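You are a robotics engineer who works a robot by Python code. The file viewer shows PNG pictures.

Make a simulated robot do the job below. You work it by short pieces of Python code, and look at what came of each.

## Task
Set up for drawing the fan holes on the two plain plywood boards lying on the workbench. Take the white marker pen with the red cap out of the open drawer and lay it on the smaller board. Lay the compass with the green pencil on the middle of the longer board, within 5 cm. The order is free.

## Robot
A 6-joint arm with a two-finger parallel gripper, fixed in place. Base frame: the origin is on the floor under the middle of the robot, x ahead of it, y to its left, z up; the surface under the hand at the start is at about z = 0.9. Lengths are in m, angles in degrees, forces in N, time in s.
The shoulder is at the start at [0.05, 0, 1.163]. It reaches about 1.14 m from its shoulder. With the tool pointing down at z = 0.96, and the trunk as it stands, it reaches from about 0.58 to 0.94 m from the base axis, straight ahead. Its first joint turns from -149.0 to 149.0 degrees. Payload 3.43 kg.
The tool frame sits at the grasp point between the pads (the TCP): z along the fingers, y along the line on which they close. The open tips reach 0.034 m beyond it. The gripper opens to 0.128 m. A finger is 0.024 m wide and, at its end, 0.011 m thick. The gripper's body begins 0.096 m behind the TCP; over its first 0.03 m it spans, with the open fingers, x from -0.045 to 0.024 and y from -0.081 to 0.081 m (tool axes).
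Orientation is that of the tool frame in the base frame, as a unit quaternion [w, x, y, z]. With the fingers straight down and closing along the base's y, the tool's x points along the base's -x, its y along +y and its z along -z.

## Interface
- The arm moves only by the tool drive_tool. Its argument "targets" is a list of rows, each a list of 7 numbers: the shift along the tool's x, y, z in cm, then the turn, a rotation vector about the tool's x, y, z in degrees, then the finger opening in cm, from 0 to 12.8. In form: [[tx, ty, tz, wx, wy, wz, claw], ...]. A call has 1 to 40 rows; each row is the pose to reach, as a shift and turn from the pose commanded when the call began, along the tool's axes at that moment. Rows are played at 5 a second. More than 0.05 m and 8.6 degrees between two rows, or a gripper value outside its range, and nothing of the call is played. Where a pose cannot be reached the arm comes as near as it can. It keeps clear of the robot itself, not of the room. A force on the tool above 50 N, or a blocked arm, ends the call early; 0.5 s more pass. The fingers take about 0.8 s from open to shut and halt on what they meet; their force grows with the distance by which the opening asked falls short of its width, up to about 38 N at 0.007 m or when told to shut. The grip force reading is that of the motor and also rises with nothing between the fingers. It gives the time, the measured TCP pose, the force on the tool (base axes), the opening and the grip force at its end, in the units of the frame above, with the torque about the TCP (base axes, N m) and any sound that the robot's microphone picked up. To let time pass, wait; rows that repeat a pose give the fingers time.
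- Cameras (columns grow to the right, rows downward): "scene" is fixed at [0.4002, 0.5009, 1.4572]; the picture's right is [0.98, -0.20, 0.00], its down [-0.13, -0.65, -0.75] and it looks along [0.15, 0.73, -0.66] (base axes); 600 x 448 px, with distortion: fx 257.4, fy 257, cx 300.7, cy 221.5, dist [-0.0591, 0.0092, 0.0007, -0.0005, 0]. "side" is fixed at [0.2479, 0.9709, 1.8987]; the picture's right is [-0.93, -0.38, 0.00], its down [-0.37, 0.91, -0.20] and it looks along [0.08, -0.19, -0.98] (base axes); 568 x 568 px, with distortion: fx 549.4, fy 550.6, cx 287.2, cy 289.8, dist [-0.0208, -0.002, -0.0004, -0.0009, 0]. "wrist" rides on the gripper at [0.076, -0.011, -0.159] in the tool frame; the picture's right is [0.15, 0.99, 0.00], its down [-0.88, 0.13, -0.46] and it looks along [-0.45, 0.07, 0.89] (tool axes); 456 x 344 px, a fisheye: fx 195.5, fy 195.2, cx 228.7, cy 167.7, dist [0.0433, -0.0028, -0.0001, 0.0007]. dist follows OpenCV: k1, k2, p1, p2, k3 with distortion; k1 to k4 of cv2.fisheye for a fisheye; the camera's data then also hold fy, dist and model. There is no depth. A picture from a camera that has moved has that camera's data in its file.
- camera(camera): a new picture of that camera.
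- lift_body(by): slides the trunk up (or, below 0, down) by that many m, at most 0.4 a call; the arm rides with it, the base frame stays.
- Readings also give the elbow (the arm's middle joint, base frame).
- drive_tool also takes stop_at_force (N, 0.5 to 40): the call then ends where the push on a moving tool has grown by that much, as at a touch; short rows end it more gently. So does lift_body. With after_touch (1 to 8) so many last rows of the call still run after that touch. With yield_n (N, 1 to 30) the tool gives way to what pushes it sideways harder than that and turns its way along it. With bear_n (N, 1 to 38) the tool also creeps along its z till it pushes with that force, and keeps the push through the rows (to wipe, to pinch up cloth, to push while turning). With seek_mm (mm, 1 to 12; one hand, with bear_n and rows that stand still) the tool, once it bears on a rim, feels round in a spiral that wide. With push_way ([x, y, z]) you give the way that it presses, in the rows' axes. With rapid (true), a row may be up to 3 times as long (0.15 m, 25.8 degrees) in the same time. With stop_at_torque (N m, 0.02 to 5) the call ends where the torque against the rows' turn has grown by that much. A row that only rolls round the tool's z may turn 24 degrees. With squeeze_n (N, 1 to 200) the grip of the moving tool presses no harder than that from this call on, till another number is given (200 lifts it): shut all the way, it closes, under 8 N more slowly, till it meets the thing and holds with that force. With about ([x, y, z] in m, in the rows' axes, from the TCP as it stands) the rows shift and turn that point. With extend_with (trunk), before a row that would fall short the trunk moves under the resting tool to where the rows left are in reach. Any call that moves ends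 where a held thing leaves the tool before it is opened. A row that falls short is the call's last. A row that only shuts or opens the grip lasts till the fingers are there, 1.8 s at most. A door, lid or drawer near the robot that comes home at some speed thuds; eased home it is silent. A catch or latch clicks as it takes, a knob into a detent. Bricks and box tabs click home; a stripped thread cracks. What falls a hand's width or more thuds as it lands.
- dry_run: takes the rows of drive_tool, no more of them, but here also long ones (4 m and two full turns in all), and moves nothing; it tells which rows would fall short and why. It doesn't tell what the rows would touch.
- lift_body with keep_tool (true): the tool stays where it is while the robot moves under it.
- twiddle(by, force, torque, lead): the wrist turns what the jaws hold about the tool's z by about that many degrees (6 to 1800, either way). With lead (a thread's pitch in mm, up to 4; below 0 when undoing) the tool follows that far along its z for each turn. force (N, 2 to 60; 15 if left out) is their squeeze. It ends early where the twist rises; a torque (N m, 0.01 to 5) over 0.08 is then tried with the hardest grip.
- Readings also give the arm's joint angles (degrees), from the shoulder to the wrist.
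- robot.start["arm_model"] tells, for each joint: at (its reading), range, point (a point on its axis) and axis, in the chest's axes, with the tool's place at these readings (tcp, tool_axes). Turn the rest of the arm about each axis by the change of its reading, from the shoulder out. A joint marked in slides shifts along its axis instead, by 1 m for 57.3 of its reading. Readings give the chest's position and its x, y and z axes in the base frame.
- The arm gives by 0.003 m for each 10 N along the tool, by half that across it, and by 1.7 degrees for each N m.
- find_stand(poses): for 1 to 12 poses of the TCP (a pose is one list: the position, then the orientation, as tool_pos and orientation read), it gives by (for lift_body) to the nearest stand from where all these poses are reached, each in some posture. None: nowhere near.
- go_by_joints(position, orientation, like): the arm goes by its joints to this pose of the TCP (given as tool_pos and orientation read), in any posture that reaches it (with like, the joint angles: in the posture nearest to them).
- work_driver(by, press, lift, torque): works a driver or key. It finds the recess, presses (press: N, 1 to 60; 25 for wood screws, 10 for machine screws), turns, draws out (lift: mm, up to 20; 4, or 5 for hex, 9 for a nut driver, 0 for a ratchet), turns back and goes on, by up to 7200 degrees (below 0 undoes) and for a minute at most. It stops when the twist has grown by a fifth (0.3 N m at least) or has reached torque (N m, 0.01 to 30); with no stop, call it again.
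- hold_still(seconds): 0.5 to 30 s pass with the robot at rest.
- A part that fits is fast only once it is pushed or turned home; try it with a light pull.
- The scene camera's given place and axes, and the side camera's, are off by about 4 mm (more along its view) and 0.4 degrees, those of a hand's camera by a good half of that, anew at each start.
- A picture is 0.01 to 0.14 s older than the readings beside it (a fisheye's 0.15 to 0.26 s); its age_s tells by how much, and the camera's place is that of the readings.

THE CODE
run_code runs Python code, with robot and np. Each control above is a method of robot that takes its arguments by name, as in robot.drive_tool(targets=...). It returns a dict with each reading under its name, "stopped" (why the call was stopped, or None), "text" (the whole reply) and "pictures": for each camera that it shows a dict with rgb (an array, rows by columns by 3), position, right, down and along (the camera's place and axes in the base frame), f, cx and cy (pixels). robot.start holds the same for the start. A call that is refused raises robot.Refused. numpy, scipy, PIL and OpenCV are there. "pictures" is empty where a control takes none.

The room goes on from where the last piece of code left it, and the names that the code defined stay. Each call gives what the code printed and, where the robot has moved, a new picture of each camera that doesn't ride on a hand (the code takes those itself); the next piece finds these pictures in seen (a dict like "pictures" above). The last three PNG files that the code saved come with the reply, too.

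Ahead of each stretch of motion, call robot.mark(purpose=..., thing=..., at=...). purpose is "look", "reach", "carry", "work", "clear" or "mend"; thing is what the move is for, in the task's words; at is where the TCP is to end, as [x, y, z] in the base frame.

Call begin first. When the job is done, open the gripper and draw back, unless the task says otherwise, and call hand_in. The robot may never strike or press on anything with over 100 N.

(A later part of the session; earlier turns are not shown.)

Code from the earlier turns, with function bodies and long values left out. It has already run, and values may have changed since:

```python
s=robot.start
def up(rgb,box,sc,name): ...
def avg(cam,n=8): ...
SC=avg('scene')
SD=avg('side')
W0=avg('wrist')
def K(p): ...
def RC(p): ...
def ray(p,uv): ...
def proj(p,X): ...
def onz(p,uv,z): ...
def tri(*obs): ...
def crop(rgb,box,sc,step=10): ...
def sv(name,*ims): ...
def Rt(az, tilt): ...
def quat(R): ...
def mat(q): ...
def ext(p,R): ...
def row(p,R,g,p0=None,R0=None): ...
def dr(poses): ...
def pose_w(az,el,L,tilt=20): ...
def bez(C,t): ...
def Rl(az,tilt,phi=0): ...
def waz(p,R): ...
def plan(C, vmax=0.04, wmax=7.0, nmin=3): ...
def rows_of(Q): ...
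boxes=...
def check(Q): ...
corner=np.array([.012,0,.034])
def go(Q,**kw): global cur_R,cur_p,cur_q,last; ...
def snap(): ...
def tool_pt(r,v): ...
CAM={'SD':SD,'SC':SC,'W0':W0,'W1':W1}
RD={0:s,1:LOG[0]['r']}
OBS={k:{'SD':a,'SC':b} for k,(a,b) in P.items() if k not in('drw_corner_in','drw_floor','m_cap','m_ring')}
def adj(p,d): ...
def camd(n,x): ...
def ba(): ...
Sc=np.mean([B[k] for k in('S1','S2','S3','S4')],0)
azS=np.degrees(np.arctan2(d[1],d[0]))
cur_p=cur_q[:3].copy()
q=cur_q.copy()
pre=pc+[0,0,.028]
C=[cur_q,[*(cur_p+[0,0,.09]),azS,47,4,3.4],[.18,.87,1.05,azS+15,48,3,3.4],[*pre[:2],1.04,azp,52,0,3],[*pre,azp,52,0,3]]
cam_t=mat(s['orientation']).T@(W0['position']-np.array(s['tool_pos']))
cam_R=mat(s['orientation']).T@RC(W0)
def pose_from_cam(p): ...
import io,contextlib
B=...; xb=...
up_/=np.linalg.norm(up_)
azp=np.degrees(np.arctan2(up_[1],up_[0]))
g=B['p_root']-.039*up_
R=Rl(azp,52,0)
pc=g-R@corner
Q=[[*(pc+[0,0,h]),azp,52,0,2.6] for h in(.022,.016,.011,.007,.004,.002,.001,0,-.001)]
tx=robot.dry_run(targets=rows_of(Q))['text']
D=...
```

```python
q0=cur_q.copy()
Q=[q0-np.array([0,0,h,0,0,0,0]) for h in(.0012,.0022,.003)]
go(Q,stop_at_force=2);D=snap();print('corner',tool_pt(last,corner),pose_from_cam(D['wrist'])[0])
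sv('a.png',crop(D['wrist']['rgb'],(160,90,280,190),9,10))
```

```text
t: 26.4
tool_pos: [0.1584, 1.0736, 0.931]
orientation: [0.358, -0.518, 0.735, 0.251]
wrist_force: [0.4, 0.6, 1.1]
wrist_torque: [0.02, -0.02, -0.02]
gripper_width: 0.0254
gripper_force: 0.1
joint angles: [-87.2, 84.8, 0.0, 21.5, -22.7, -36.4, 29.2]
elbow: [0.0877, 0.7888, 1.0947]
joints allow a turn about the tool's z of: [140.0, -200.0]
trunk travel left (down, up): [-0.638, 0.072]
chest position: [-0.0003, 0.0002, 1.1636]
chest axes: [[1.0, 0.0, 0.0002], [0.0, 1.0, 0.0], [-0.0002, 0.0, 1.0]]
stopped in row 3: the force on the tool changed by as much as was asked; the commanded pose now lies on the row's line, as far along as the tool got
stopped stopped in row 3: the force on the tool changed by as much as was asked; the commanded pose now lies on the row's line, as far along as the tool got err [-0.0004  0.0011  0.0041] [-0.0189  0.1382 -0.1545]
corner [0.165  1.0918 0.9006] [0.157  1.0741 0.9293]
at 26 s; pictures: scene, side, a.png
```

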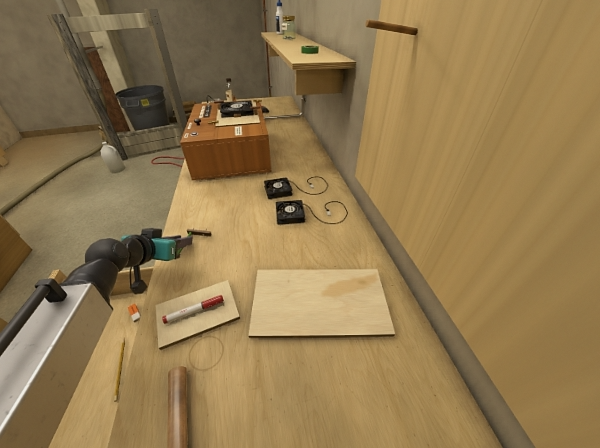

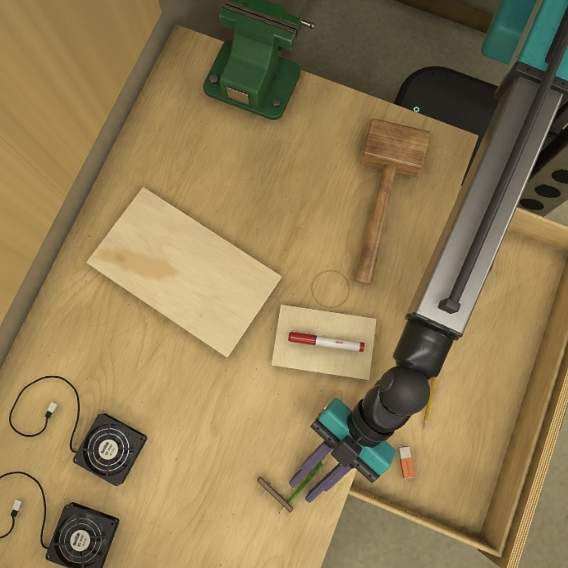

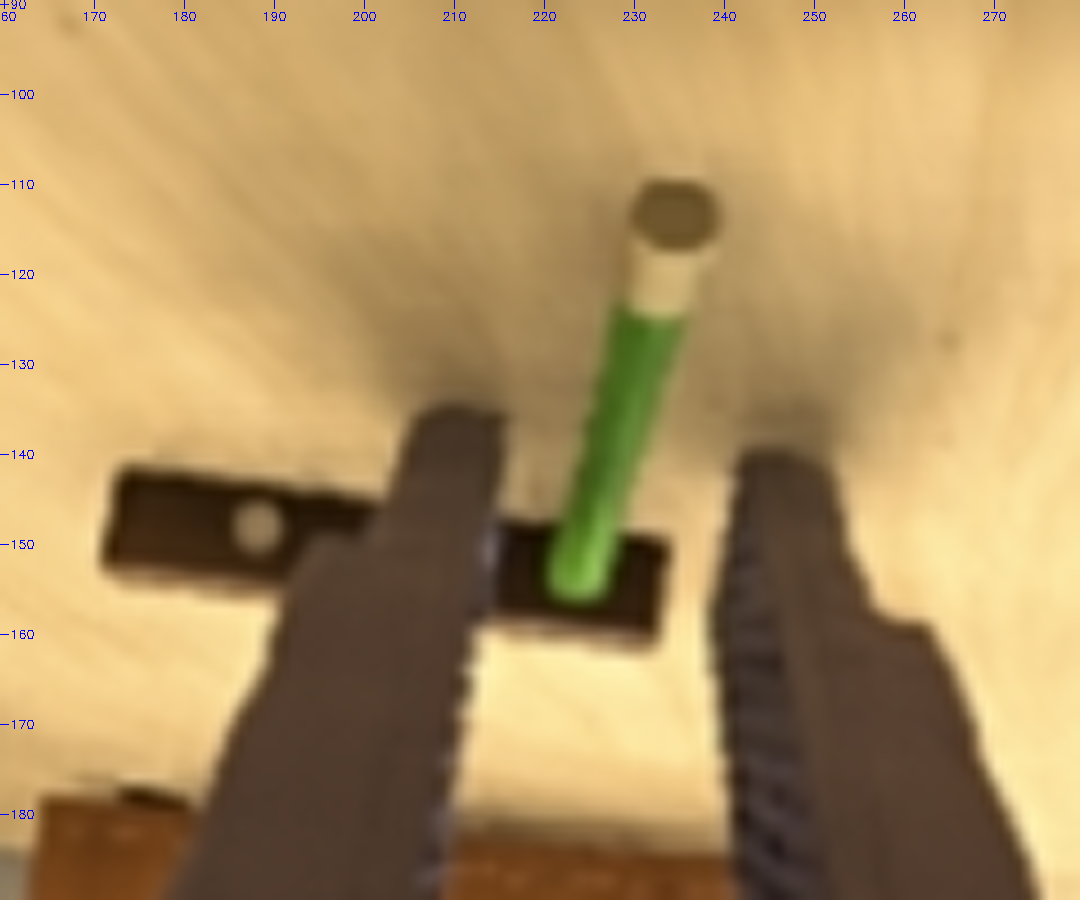

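```python
cur_q[2]=0.9300;cur_p=cur_q[:3].copy()
q=cur_q.copy();q[6]=0
go([q],squeeze_n=25);D=snap();RG2=last;WG=D['wrist'];print('corner',tool_pt(last,corner),pose_from_cam(D['wrist'])[0])
sv('a.png',crop(D['wrist']['rgb'],(160,90,280,190),9,10))
Lc=np.mean([B[k] for k in('L1','L2','L3','L4')],0)
barc=(B['bar1']+B['bar2'])/2;penc=(B['p_end']+B['p_tip'])/2
v=np.array([np.sin(np.radians(azp)),-np.cos(np.radians(azp)),0])
bbc=penc+v*((barc-penc)@v);com=.6*barc+.4*penc;ref=(bbc+com)/2;ref[2]=.8995
print(Lc,bbc,com,ref)
Rg=mat(RG2['orientation']);off2=Rg.T@(ref-np.array(RG2['tool_pos']))
for az in(60,65,70.2):
    R=Rl(az,52,0);pl=Lc-R@off2;print(az,pl,ext(pl,R),waz(pl,R),pl-.246*R[:,2])
```

```text
t: 27.6
tool_pos: [0.1586, 1.0733, 0.9312]
orientation: [0.358, -0.519, 0.734, 0.252]
wrist_force: [0.9, 0.8, 0.3]
mean force: [0.24, -0.05, 1.01]
wrist_torque: [-0.04, 0.0, 0.03]
gripper_width: 0.0058
gripper_force: 33.9
joint angles: [-87.2, 84.8, 0.0, 21.4, -22.8, -36.3, 29.2]
elbow: [0.0881, 0.7913, 1.0882]
joints allow a turn about the tool's z of: [140.0, -200.0]
trunk travel left (down, up): [-0.638, 0.072]
chest position: [-0.0003, 0.0002, 1.1636]
chest axes: [[1.0, 0.0, 0.0002], [0.0, 1.0, 0.0], [-0.0002, 0.0, 1.0]]
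stopped None err [-0.0002  0.0008  0.0012] [-0.1732  0.0667 -0.2569]
corner [0.1651 1.0915 0.9008] [0.1571 1.0737 0.9294]
[0.512  0.8218 0.9102] [0.1907 1.0825 0.9039] [0.1893 1.11   0.9101] [0.19   1.0962 0.8995]
60 [0.477  0.8049 0.9419] 0.7208843941199565 62.610551426942536 [0.3801 0.637  1.0934]
65 [0.4786 0.8019 0.9419] 0.7192200806091967 61.03258024964767 [0.3967 0.6262 1.0934]
70.2 [0.4805 0.799  0.9419] 0.7198889891616926 59.38537577371709 [0.4149 0.6166 1.0934]
at 28 s; pictures: scene, side, a.png
```

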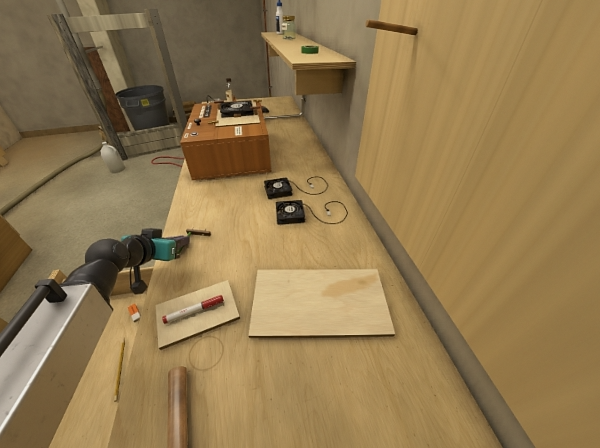

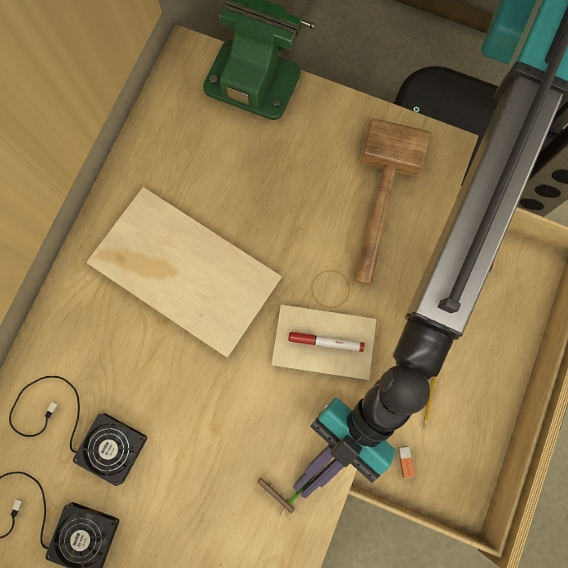

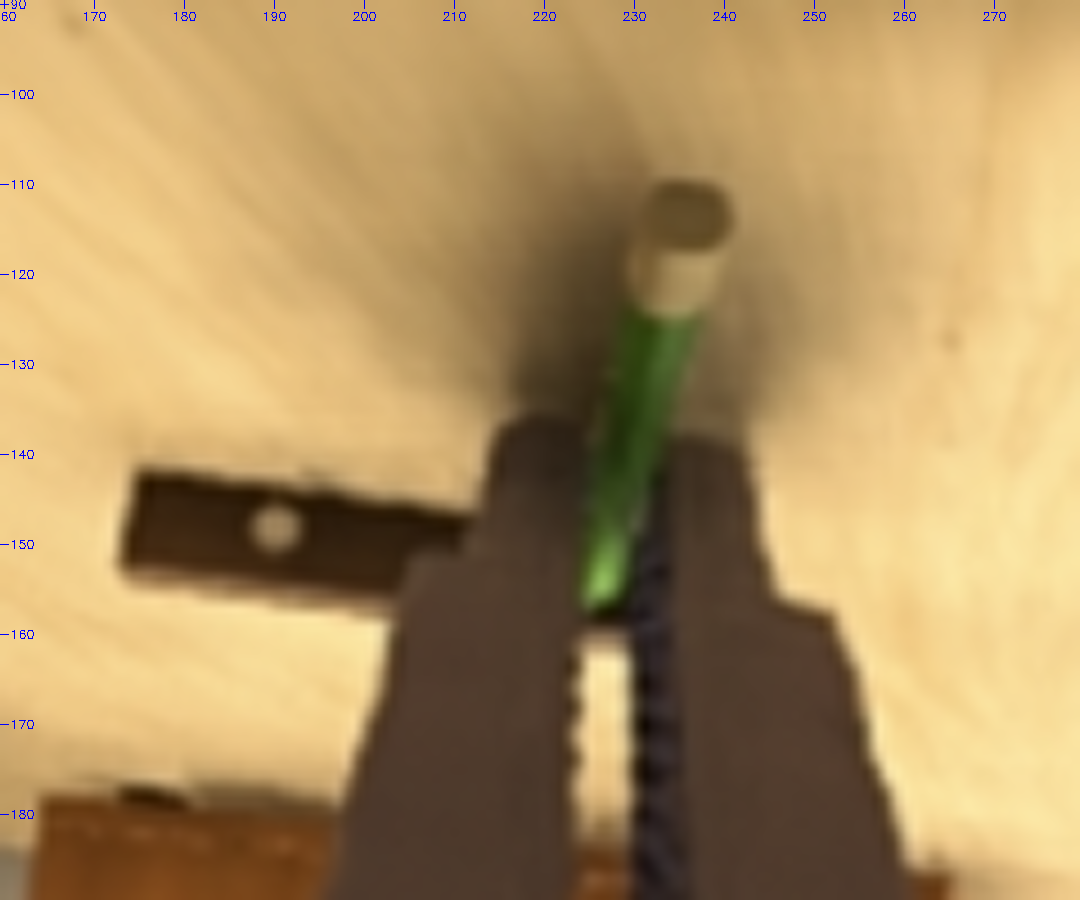

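```python
azl=60;R=Rl(azl,52,0);pl=Lc-R@off2
C=[cur_q,[*(cur_p+[0,-.003,.11]),azp,52,0,0],[.20,1.03,1.05,azp-1,52,0,0],[*pl[:2],1.07,azl,52,0,0],[*(pl+[0,0,.018]),azl,52,0,0]]
Q=plan(C,vmax=.032,wmax=6);check(Q[2:-2]);check(Q);tx=robot.dry_run(targets=rows_of(Q))['text'];print(tx)
if tx.startswith('every'):
    robot.mark(purpose='carry',thing='compass with the green pencil',at=[float(x) for x in pl])
    go(Q);D=snap();print(pose_from_cam(D['wrist'])[0])
    sv('a.png',crop(D['wrist']['rgb'],(160,90,280,190),9,10))
    sv('b.png',crop(D['side']['rgb'],(80,180,290,360),4,20),crop(D['scene']['rgb'],(240,230,400,350),4,20))
```

```text
15 rows; clear {'bench': 0.028, 'vise': 0.063, 'mallet': 0.05, 'wall': 0.232, 'front': 0.285, 'dside': 0.105, 'floor': 0.219, 'marker': 0.054} max az 86.84 ext [np.float64(0.7191), np.float64(0.8853)]
19 rows; clear {'bench': 0.0, 'vise': 0.059, 'mallet': 0.05, 'wall': 0.229, 'front': 0.262, 'dside': 0.063, 'floor': 0.176, 'marker': 0.025} max az 87.22 ext [np.float64(0.7191), np.float64(0.8941)]
every row is in reach
t: 31.7
tool_pos: [0.4777, 0.8054, 0.9594]
orientation: [0.38, -0.449, 0.779, 0.219]
wrist_force: [-0.3, 0.0, 0.0]
wrist_torque: [0.0, 0.02, 0.04]
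gripper_width: 0.0058
gripper_force: 33.9
joint angles: [-62.6, 85.9, 0.0, 11.4, -3.9, -33.9, 4.9]
elbow: [0.3331, 0.5474, 1.117]
joints allow a turn about the tool's z of: [160.0, -170.0]
trunk travel left (down, up): [-0.638, 0.072]
chest position: [-0.0002, 0.0003, 1.1636]
chest axes: [[1.0, 0.0, 0.0001], [0.0, 1.0, -0.0001], [-0.0001, 0.0001, 1.0]]
stopped None err [ 0.0007  0.0005 -0.0005] [ 0.0679 -0.0054  0.0503]
[0.4753 0.8059 0.9601]
at 32 s; pictures: scene, side, a.png, b.png
```

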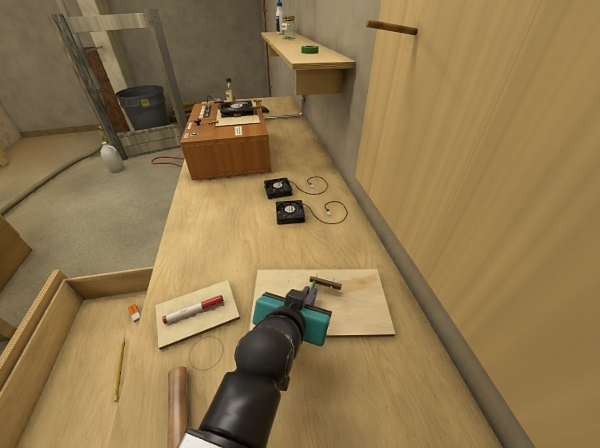

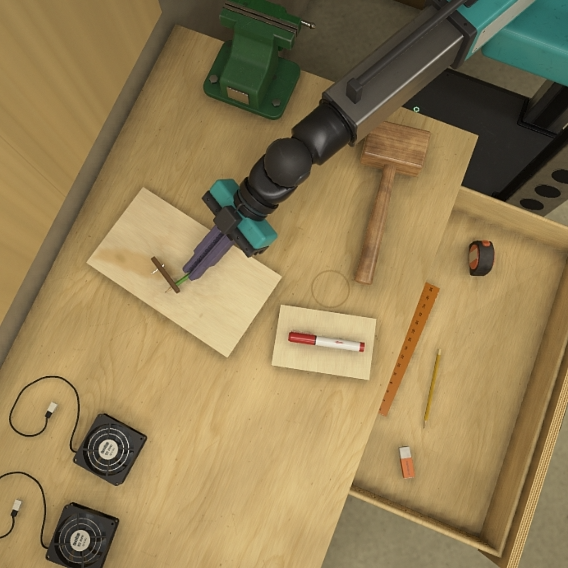

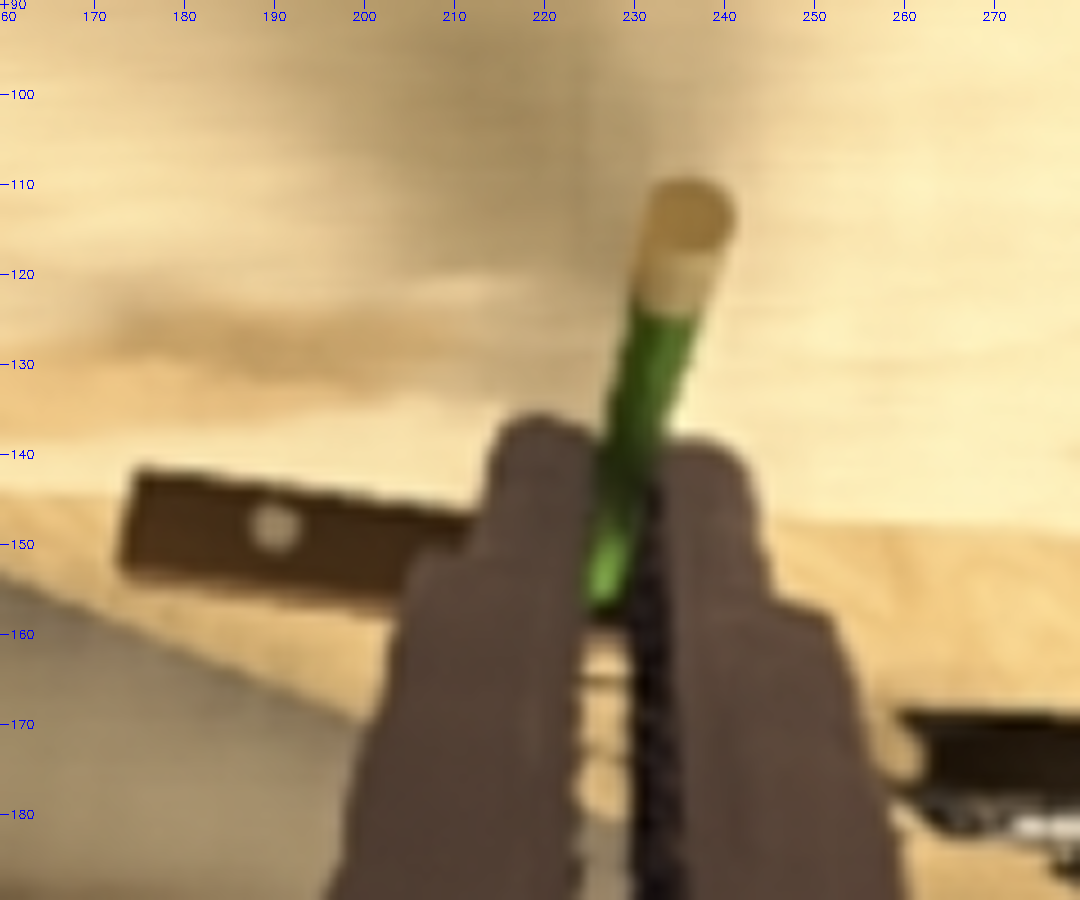

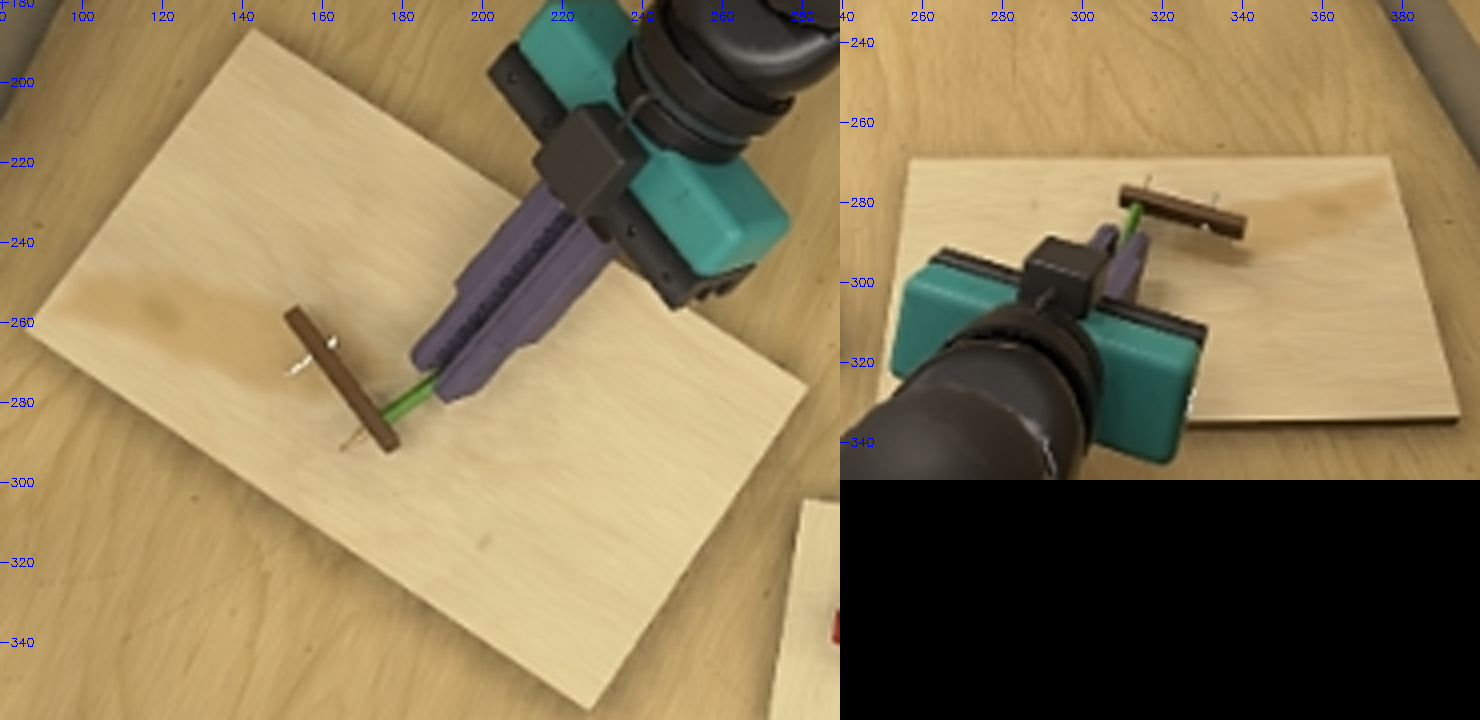

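```python
Q=[[*(pl+[0,0,h]),azl,52,0,0] for h in(.013,.009,.006,.004,.0025,.001,0,-.001,-.002,-.003,-.004,-.005)]
go(Q,stop_at_force=2);D=snap();print('corner',tool_pt(last,corner),pose_from_cam(D['wrist'])[0])
sv('a.png',crop(D['wrist']['rgb'],(160,90,280,190),9,10))
```

```text
t: 34.0
tool_pos: [0.4769, 0.8059, 0.9433]
orientation: [0.38, -0.449, 0.779, 0.218]
wrist_force: [0.7, -0.2, 0.7]
wrist_torque: [0.0, 0.01, 0.0]
gripper_width: 0.0058
gripper_force: 33.4
joint angles: [-62.7, 84.5, 0.0, 11.5, -4.2, -32.7, 5.1]
elbow: [0.3332, 0.5489, 1.1021]
joints allow a turn about the tool's z of: [160.0, -170.0]
trunk travel left (down, up): [-0.638, 0.072]
chest position: [-0.0003, 0.0002, 1.1636]
chest axes: [[1.0, 0.0, 0.0002], [0.0, 1.0, 0.0], [-0.0002, 0.0, 1.0]]
stopped in row 9: the force on the tool changed by as much as was asked; the commanded pose now lies on the row's line, as far along as the tool got
stopped stopped in row 9: the force on the tool changed by as much as was asked; the commanded pose now lies on the row's line, as far along as the tool got err [-0.0001  0.001   0.0064] [0.1571 0.0461 0.0068]
corner [0.4867 0.8226 0.9129] [0.4743 0.8048 0.9426]
at 34 s; pictures: scene, side, a.png
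```

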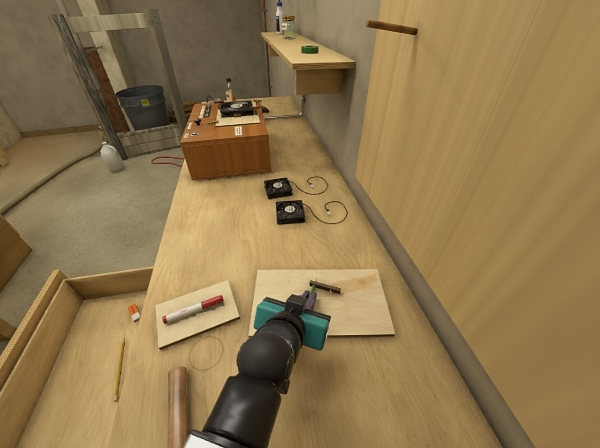

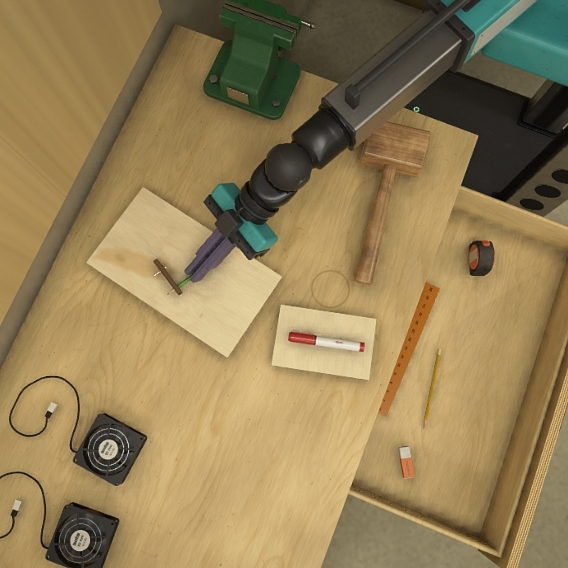

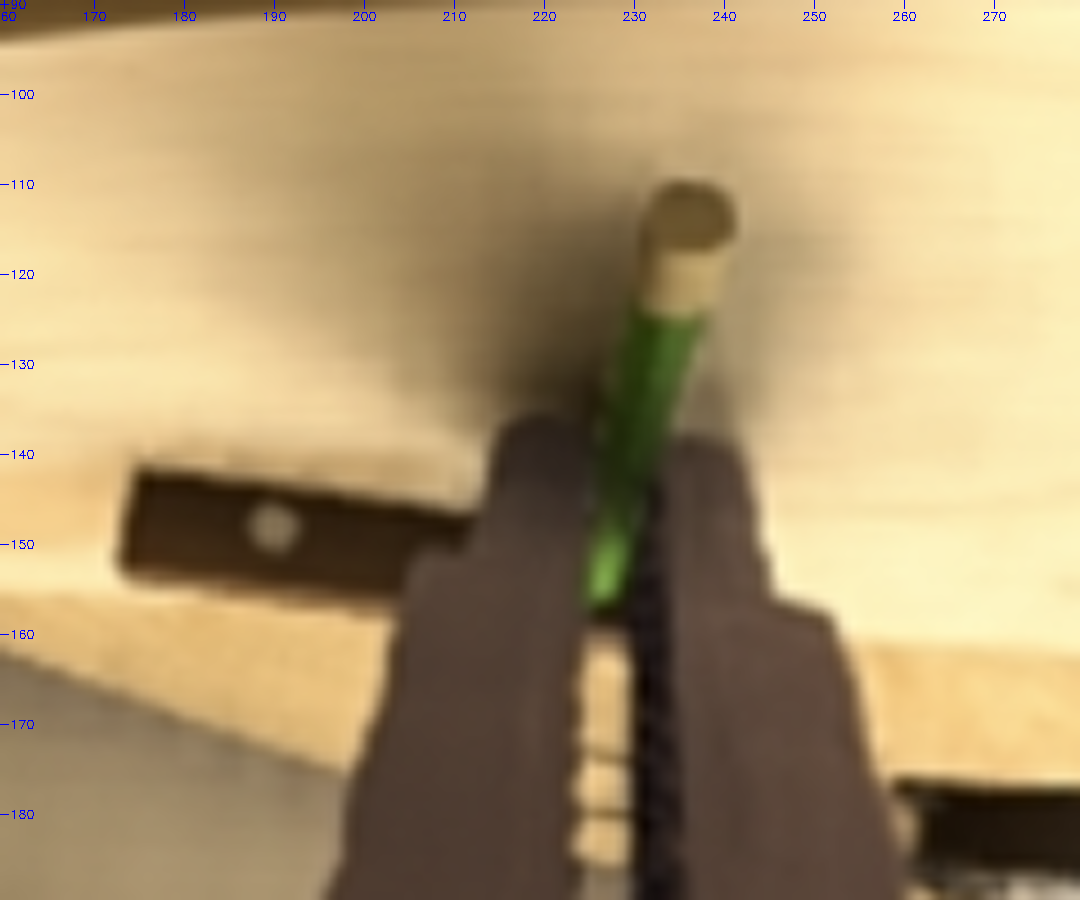

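```python
cur_q[2]=last['tool_pos'][2];cur_p=cur_q[:3].copy()
end=cur_p+[-.035,-.055,.13]
robot.mark(purpose='clear',thing='compass with the green pencil',at=[float(x) for x in end])
q=cur_q.copy();q[6]=3.0
C=[q,[*(cur_p+[-.002,-.004,.07]),azl,52,0,3.0],[*end,azl,46,0,8]]
Q=[q]+plan(C,vmax=.032);check(Q[2:]);tx=robot.dry_run(targets=rows_of(Q))['text'];print(tx)
if tx.startswith('every'):
    go(Q);D=snap()
    SDa=adj(SD,xb[:6]);print('board centres px',proj(SDa,[Lc,Sc]))
    sv('a.png',crop(D['wrist']['rgb'],(60,0,400,220),3,20))
    sv('b.png',crop(D['side']['rgb'],(75,175,390,395),4,20))
    sv('c.png',crop(D['scene']['rgb'],(145,240,405,360),5,20))
```

```text
7 rows; clear {'bench': 0.015, 'vise': 0.057, 'mallet': 0.061, 'wall': 0.23, 'front': 0.55, 'dside': 0.415, 'floor': 0.36, 'marker': 0.105} max az 63.04 ext [np.float64(0.6742), np.float64(0.7164)]
every row is in reach
t: 36.6
tool_pos: [0.4411, 0.7496, 1.0714]
orientation: [0.339, -0.46, 0.797, 0.195]
wrist_force: [0.7, 0.8, -0.2]
wrist_torque: [-0.02, 0.0, -0.01]
gripper_width: 0.0803
gripper_force: 0.1
joint angles: [-63.1, 96.7, 0.0, 8.8, -3.0, -50.7, 4.2]
elbow: [0.3074, 0.5085, 1.2307]
joints allow a turn about the tool's z of: [160.0, -170.0]
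trunk travel left (down, up): [-0.638, 0.072]
chest position: [-0.0003, 0.0002, 1.1636]
chest axes: [[1.0, 0.0, 0.0002], [0.0, 1.0, 0.0], [-0.0002, 0.0, 1.0]]
stopped None err [-0.0009 -0.0003 -0.0019] [ 0.0717 -0.0497 -0.0145]
board centres px [[183.313  269.1686]
 [323.8522 341.4484]]
at 37 s; pictures: scene, side, a.png, b.png, c.png
```

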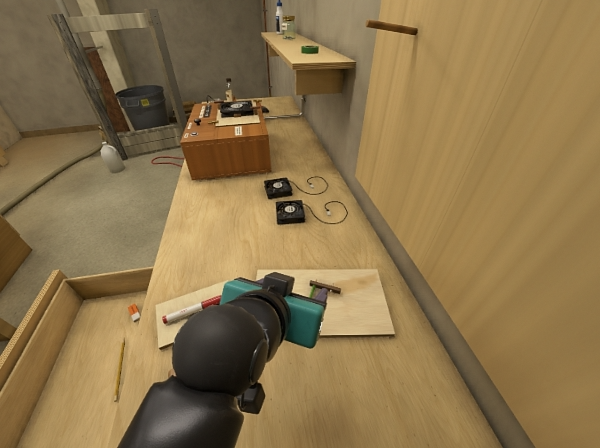

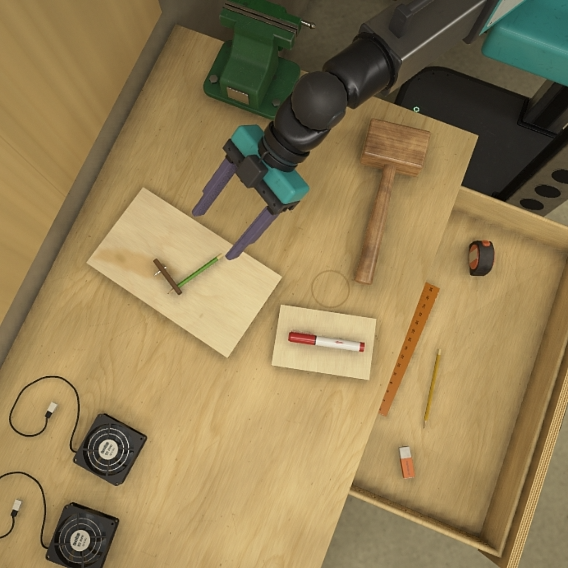

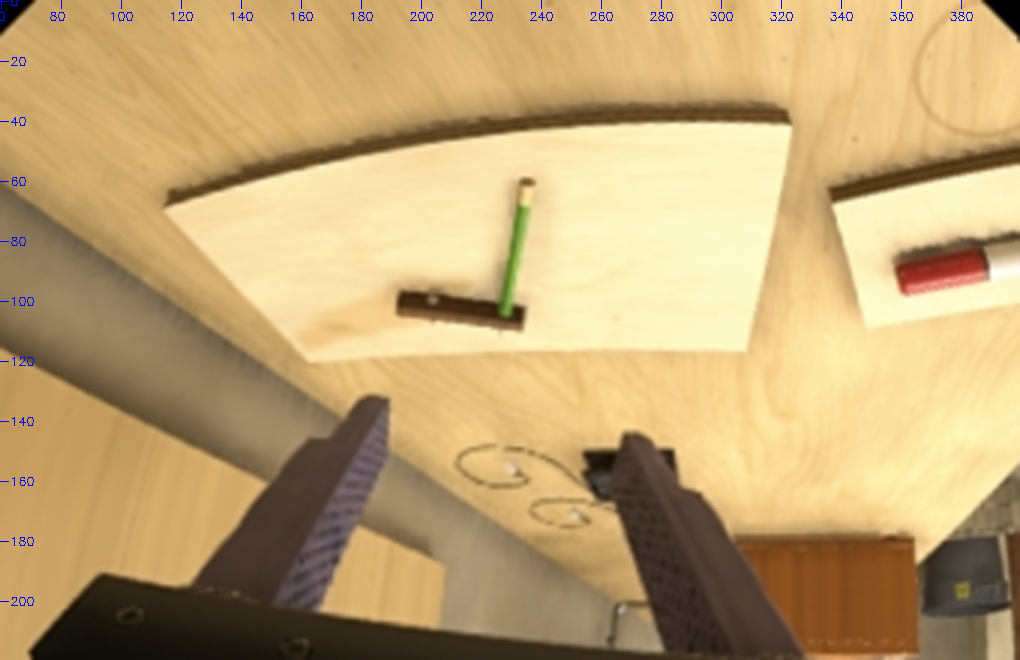

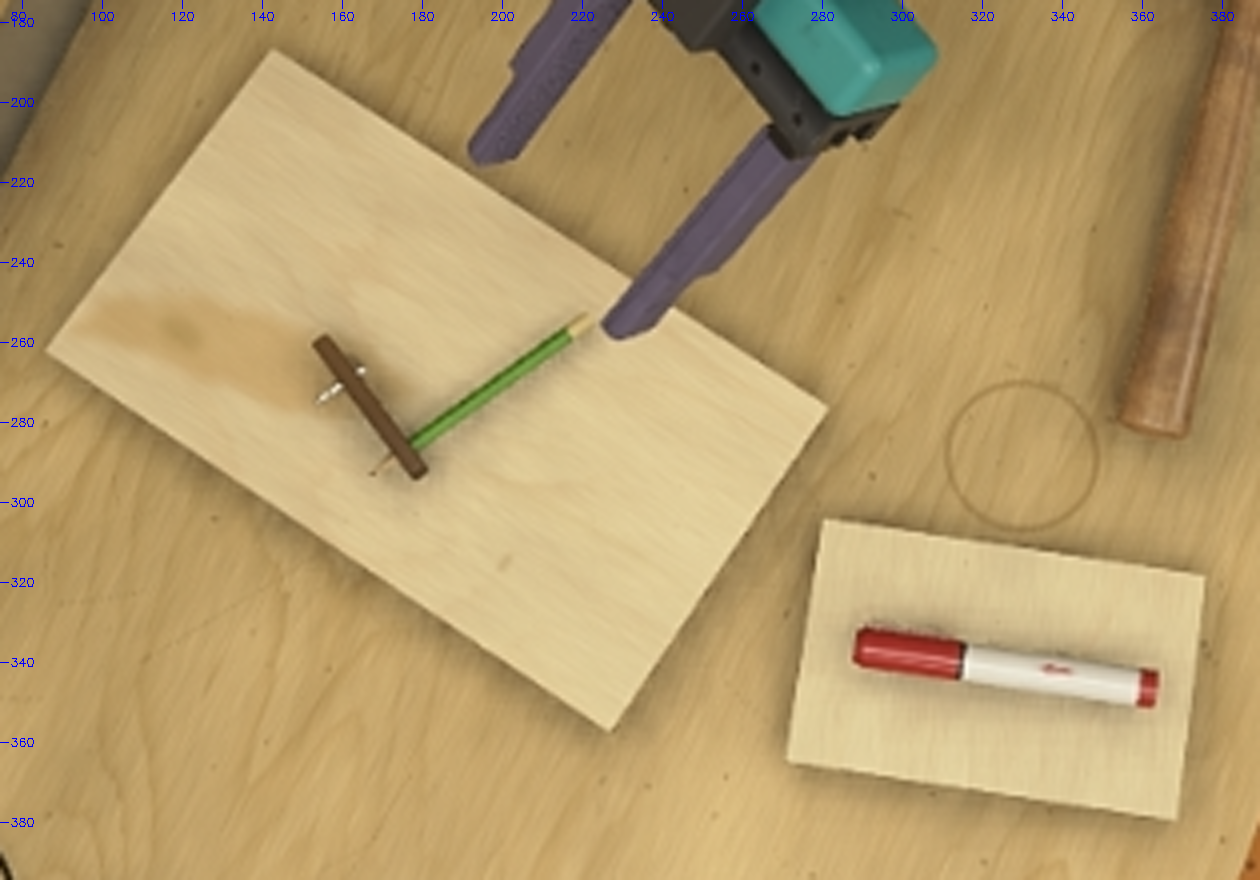

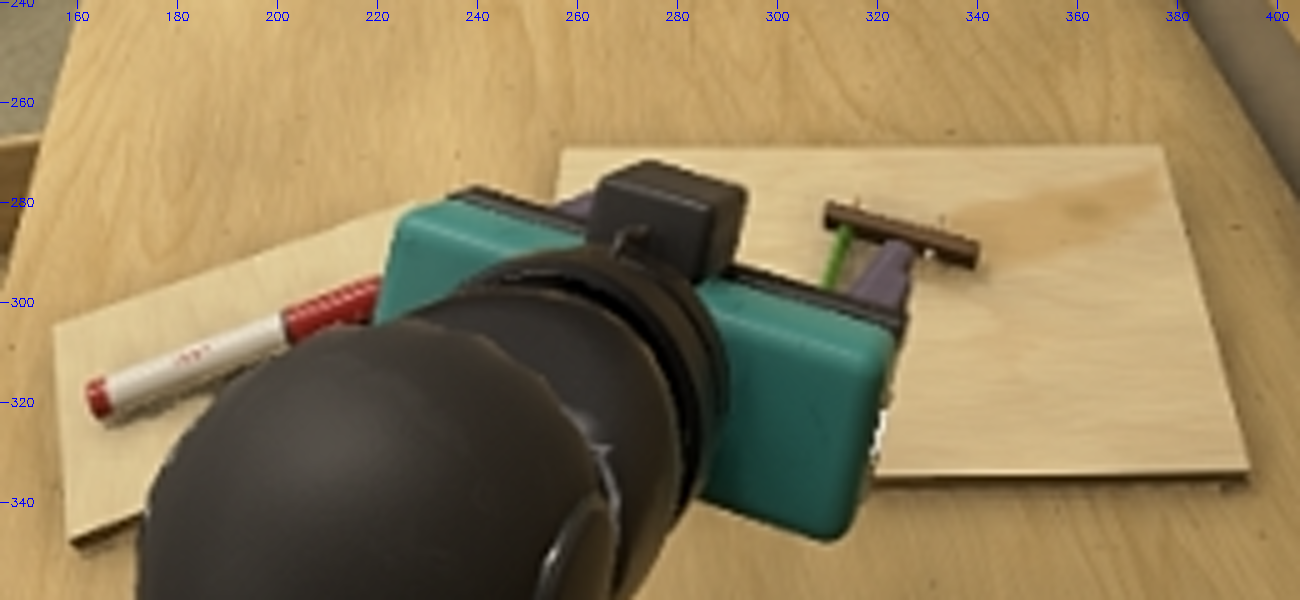

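```python
pe=onz(SDa,(222,254.3),.915);pt=onz(SDa,(167.3,293),.92);b1=onz(SDa,(154.3,259.5),.926);b2=onz(SDa,(179.7,293),.926)
bc=(b1+b2)/2;pn=(pe+pt)/2;v=(b1-b2)/np.linalg.norm(b1-b2)
for n,X in {'outline centre':pn+v*((bc-pn)@v),'mass centre':.6*bc+.4*pn,'bar centre':bc,'pencil centre':pn}.items(): print(n,round(100*np.linalg.norm((X-Lc)[:2]),1),'cm')
df=np.clip(np.abs(D['side']['rgb'].astype(int)-SD['rgb'].astype(int))*3,0,255).astype(np.uint8);sv('a.png',df)
```

```text
outline centre 1.2 cm
mass centre 1.5 cm
bar centre 3.1 cm
pencil centre 2.5 cm
at 37 s; pictures: a.png
```

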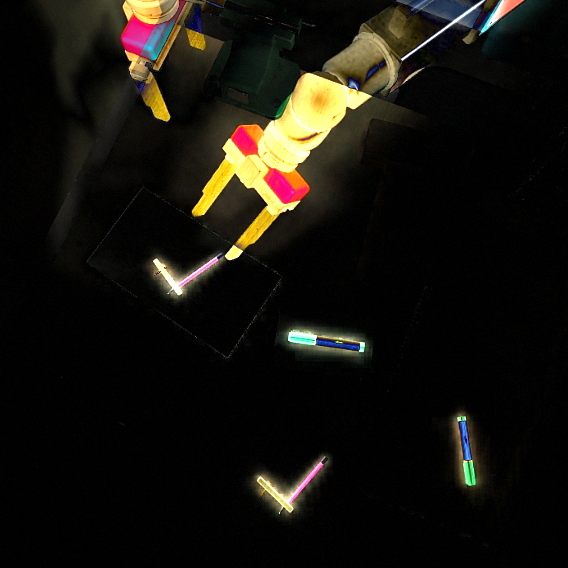

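Request:
hand_in()

```text
Handed in.
```

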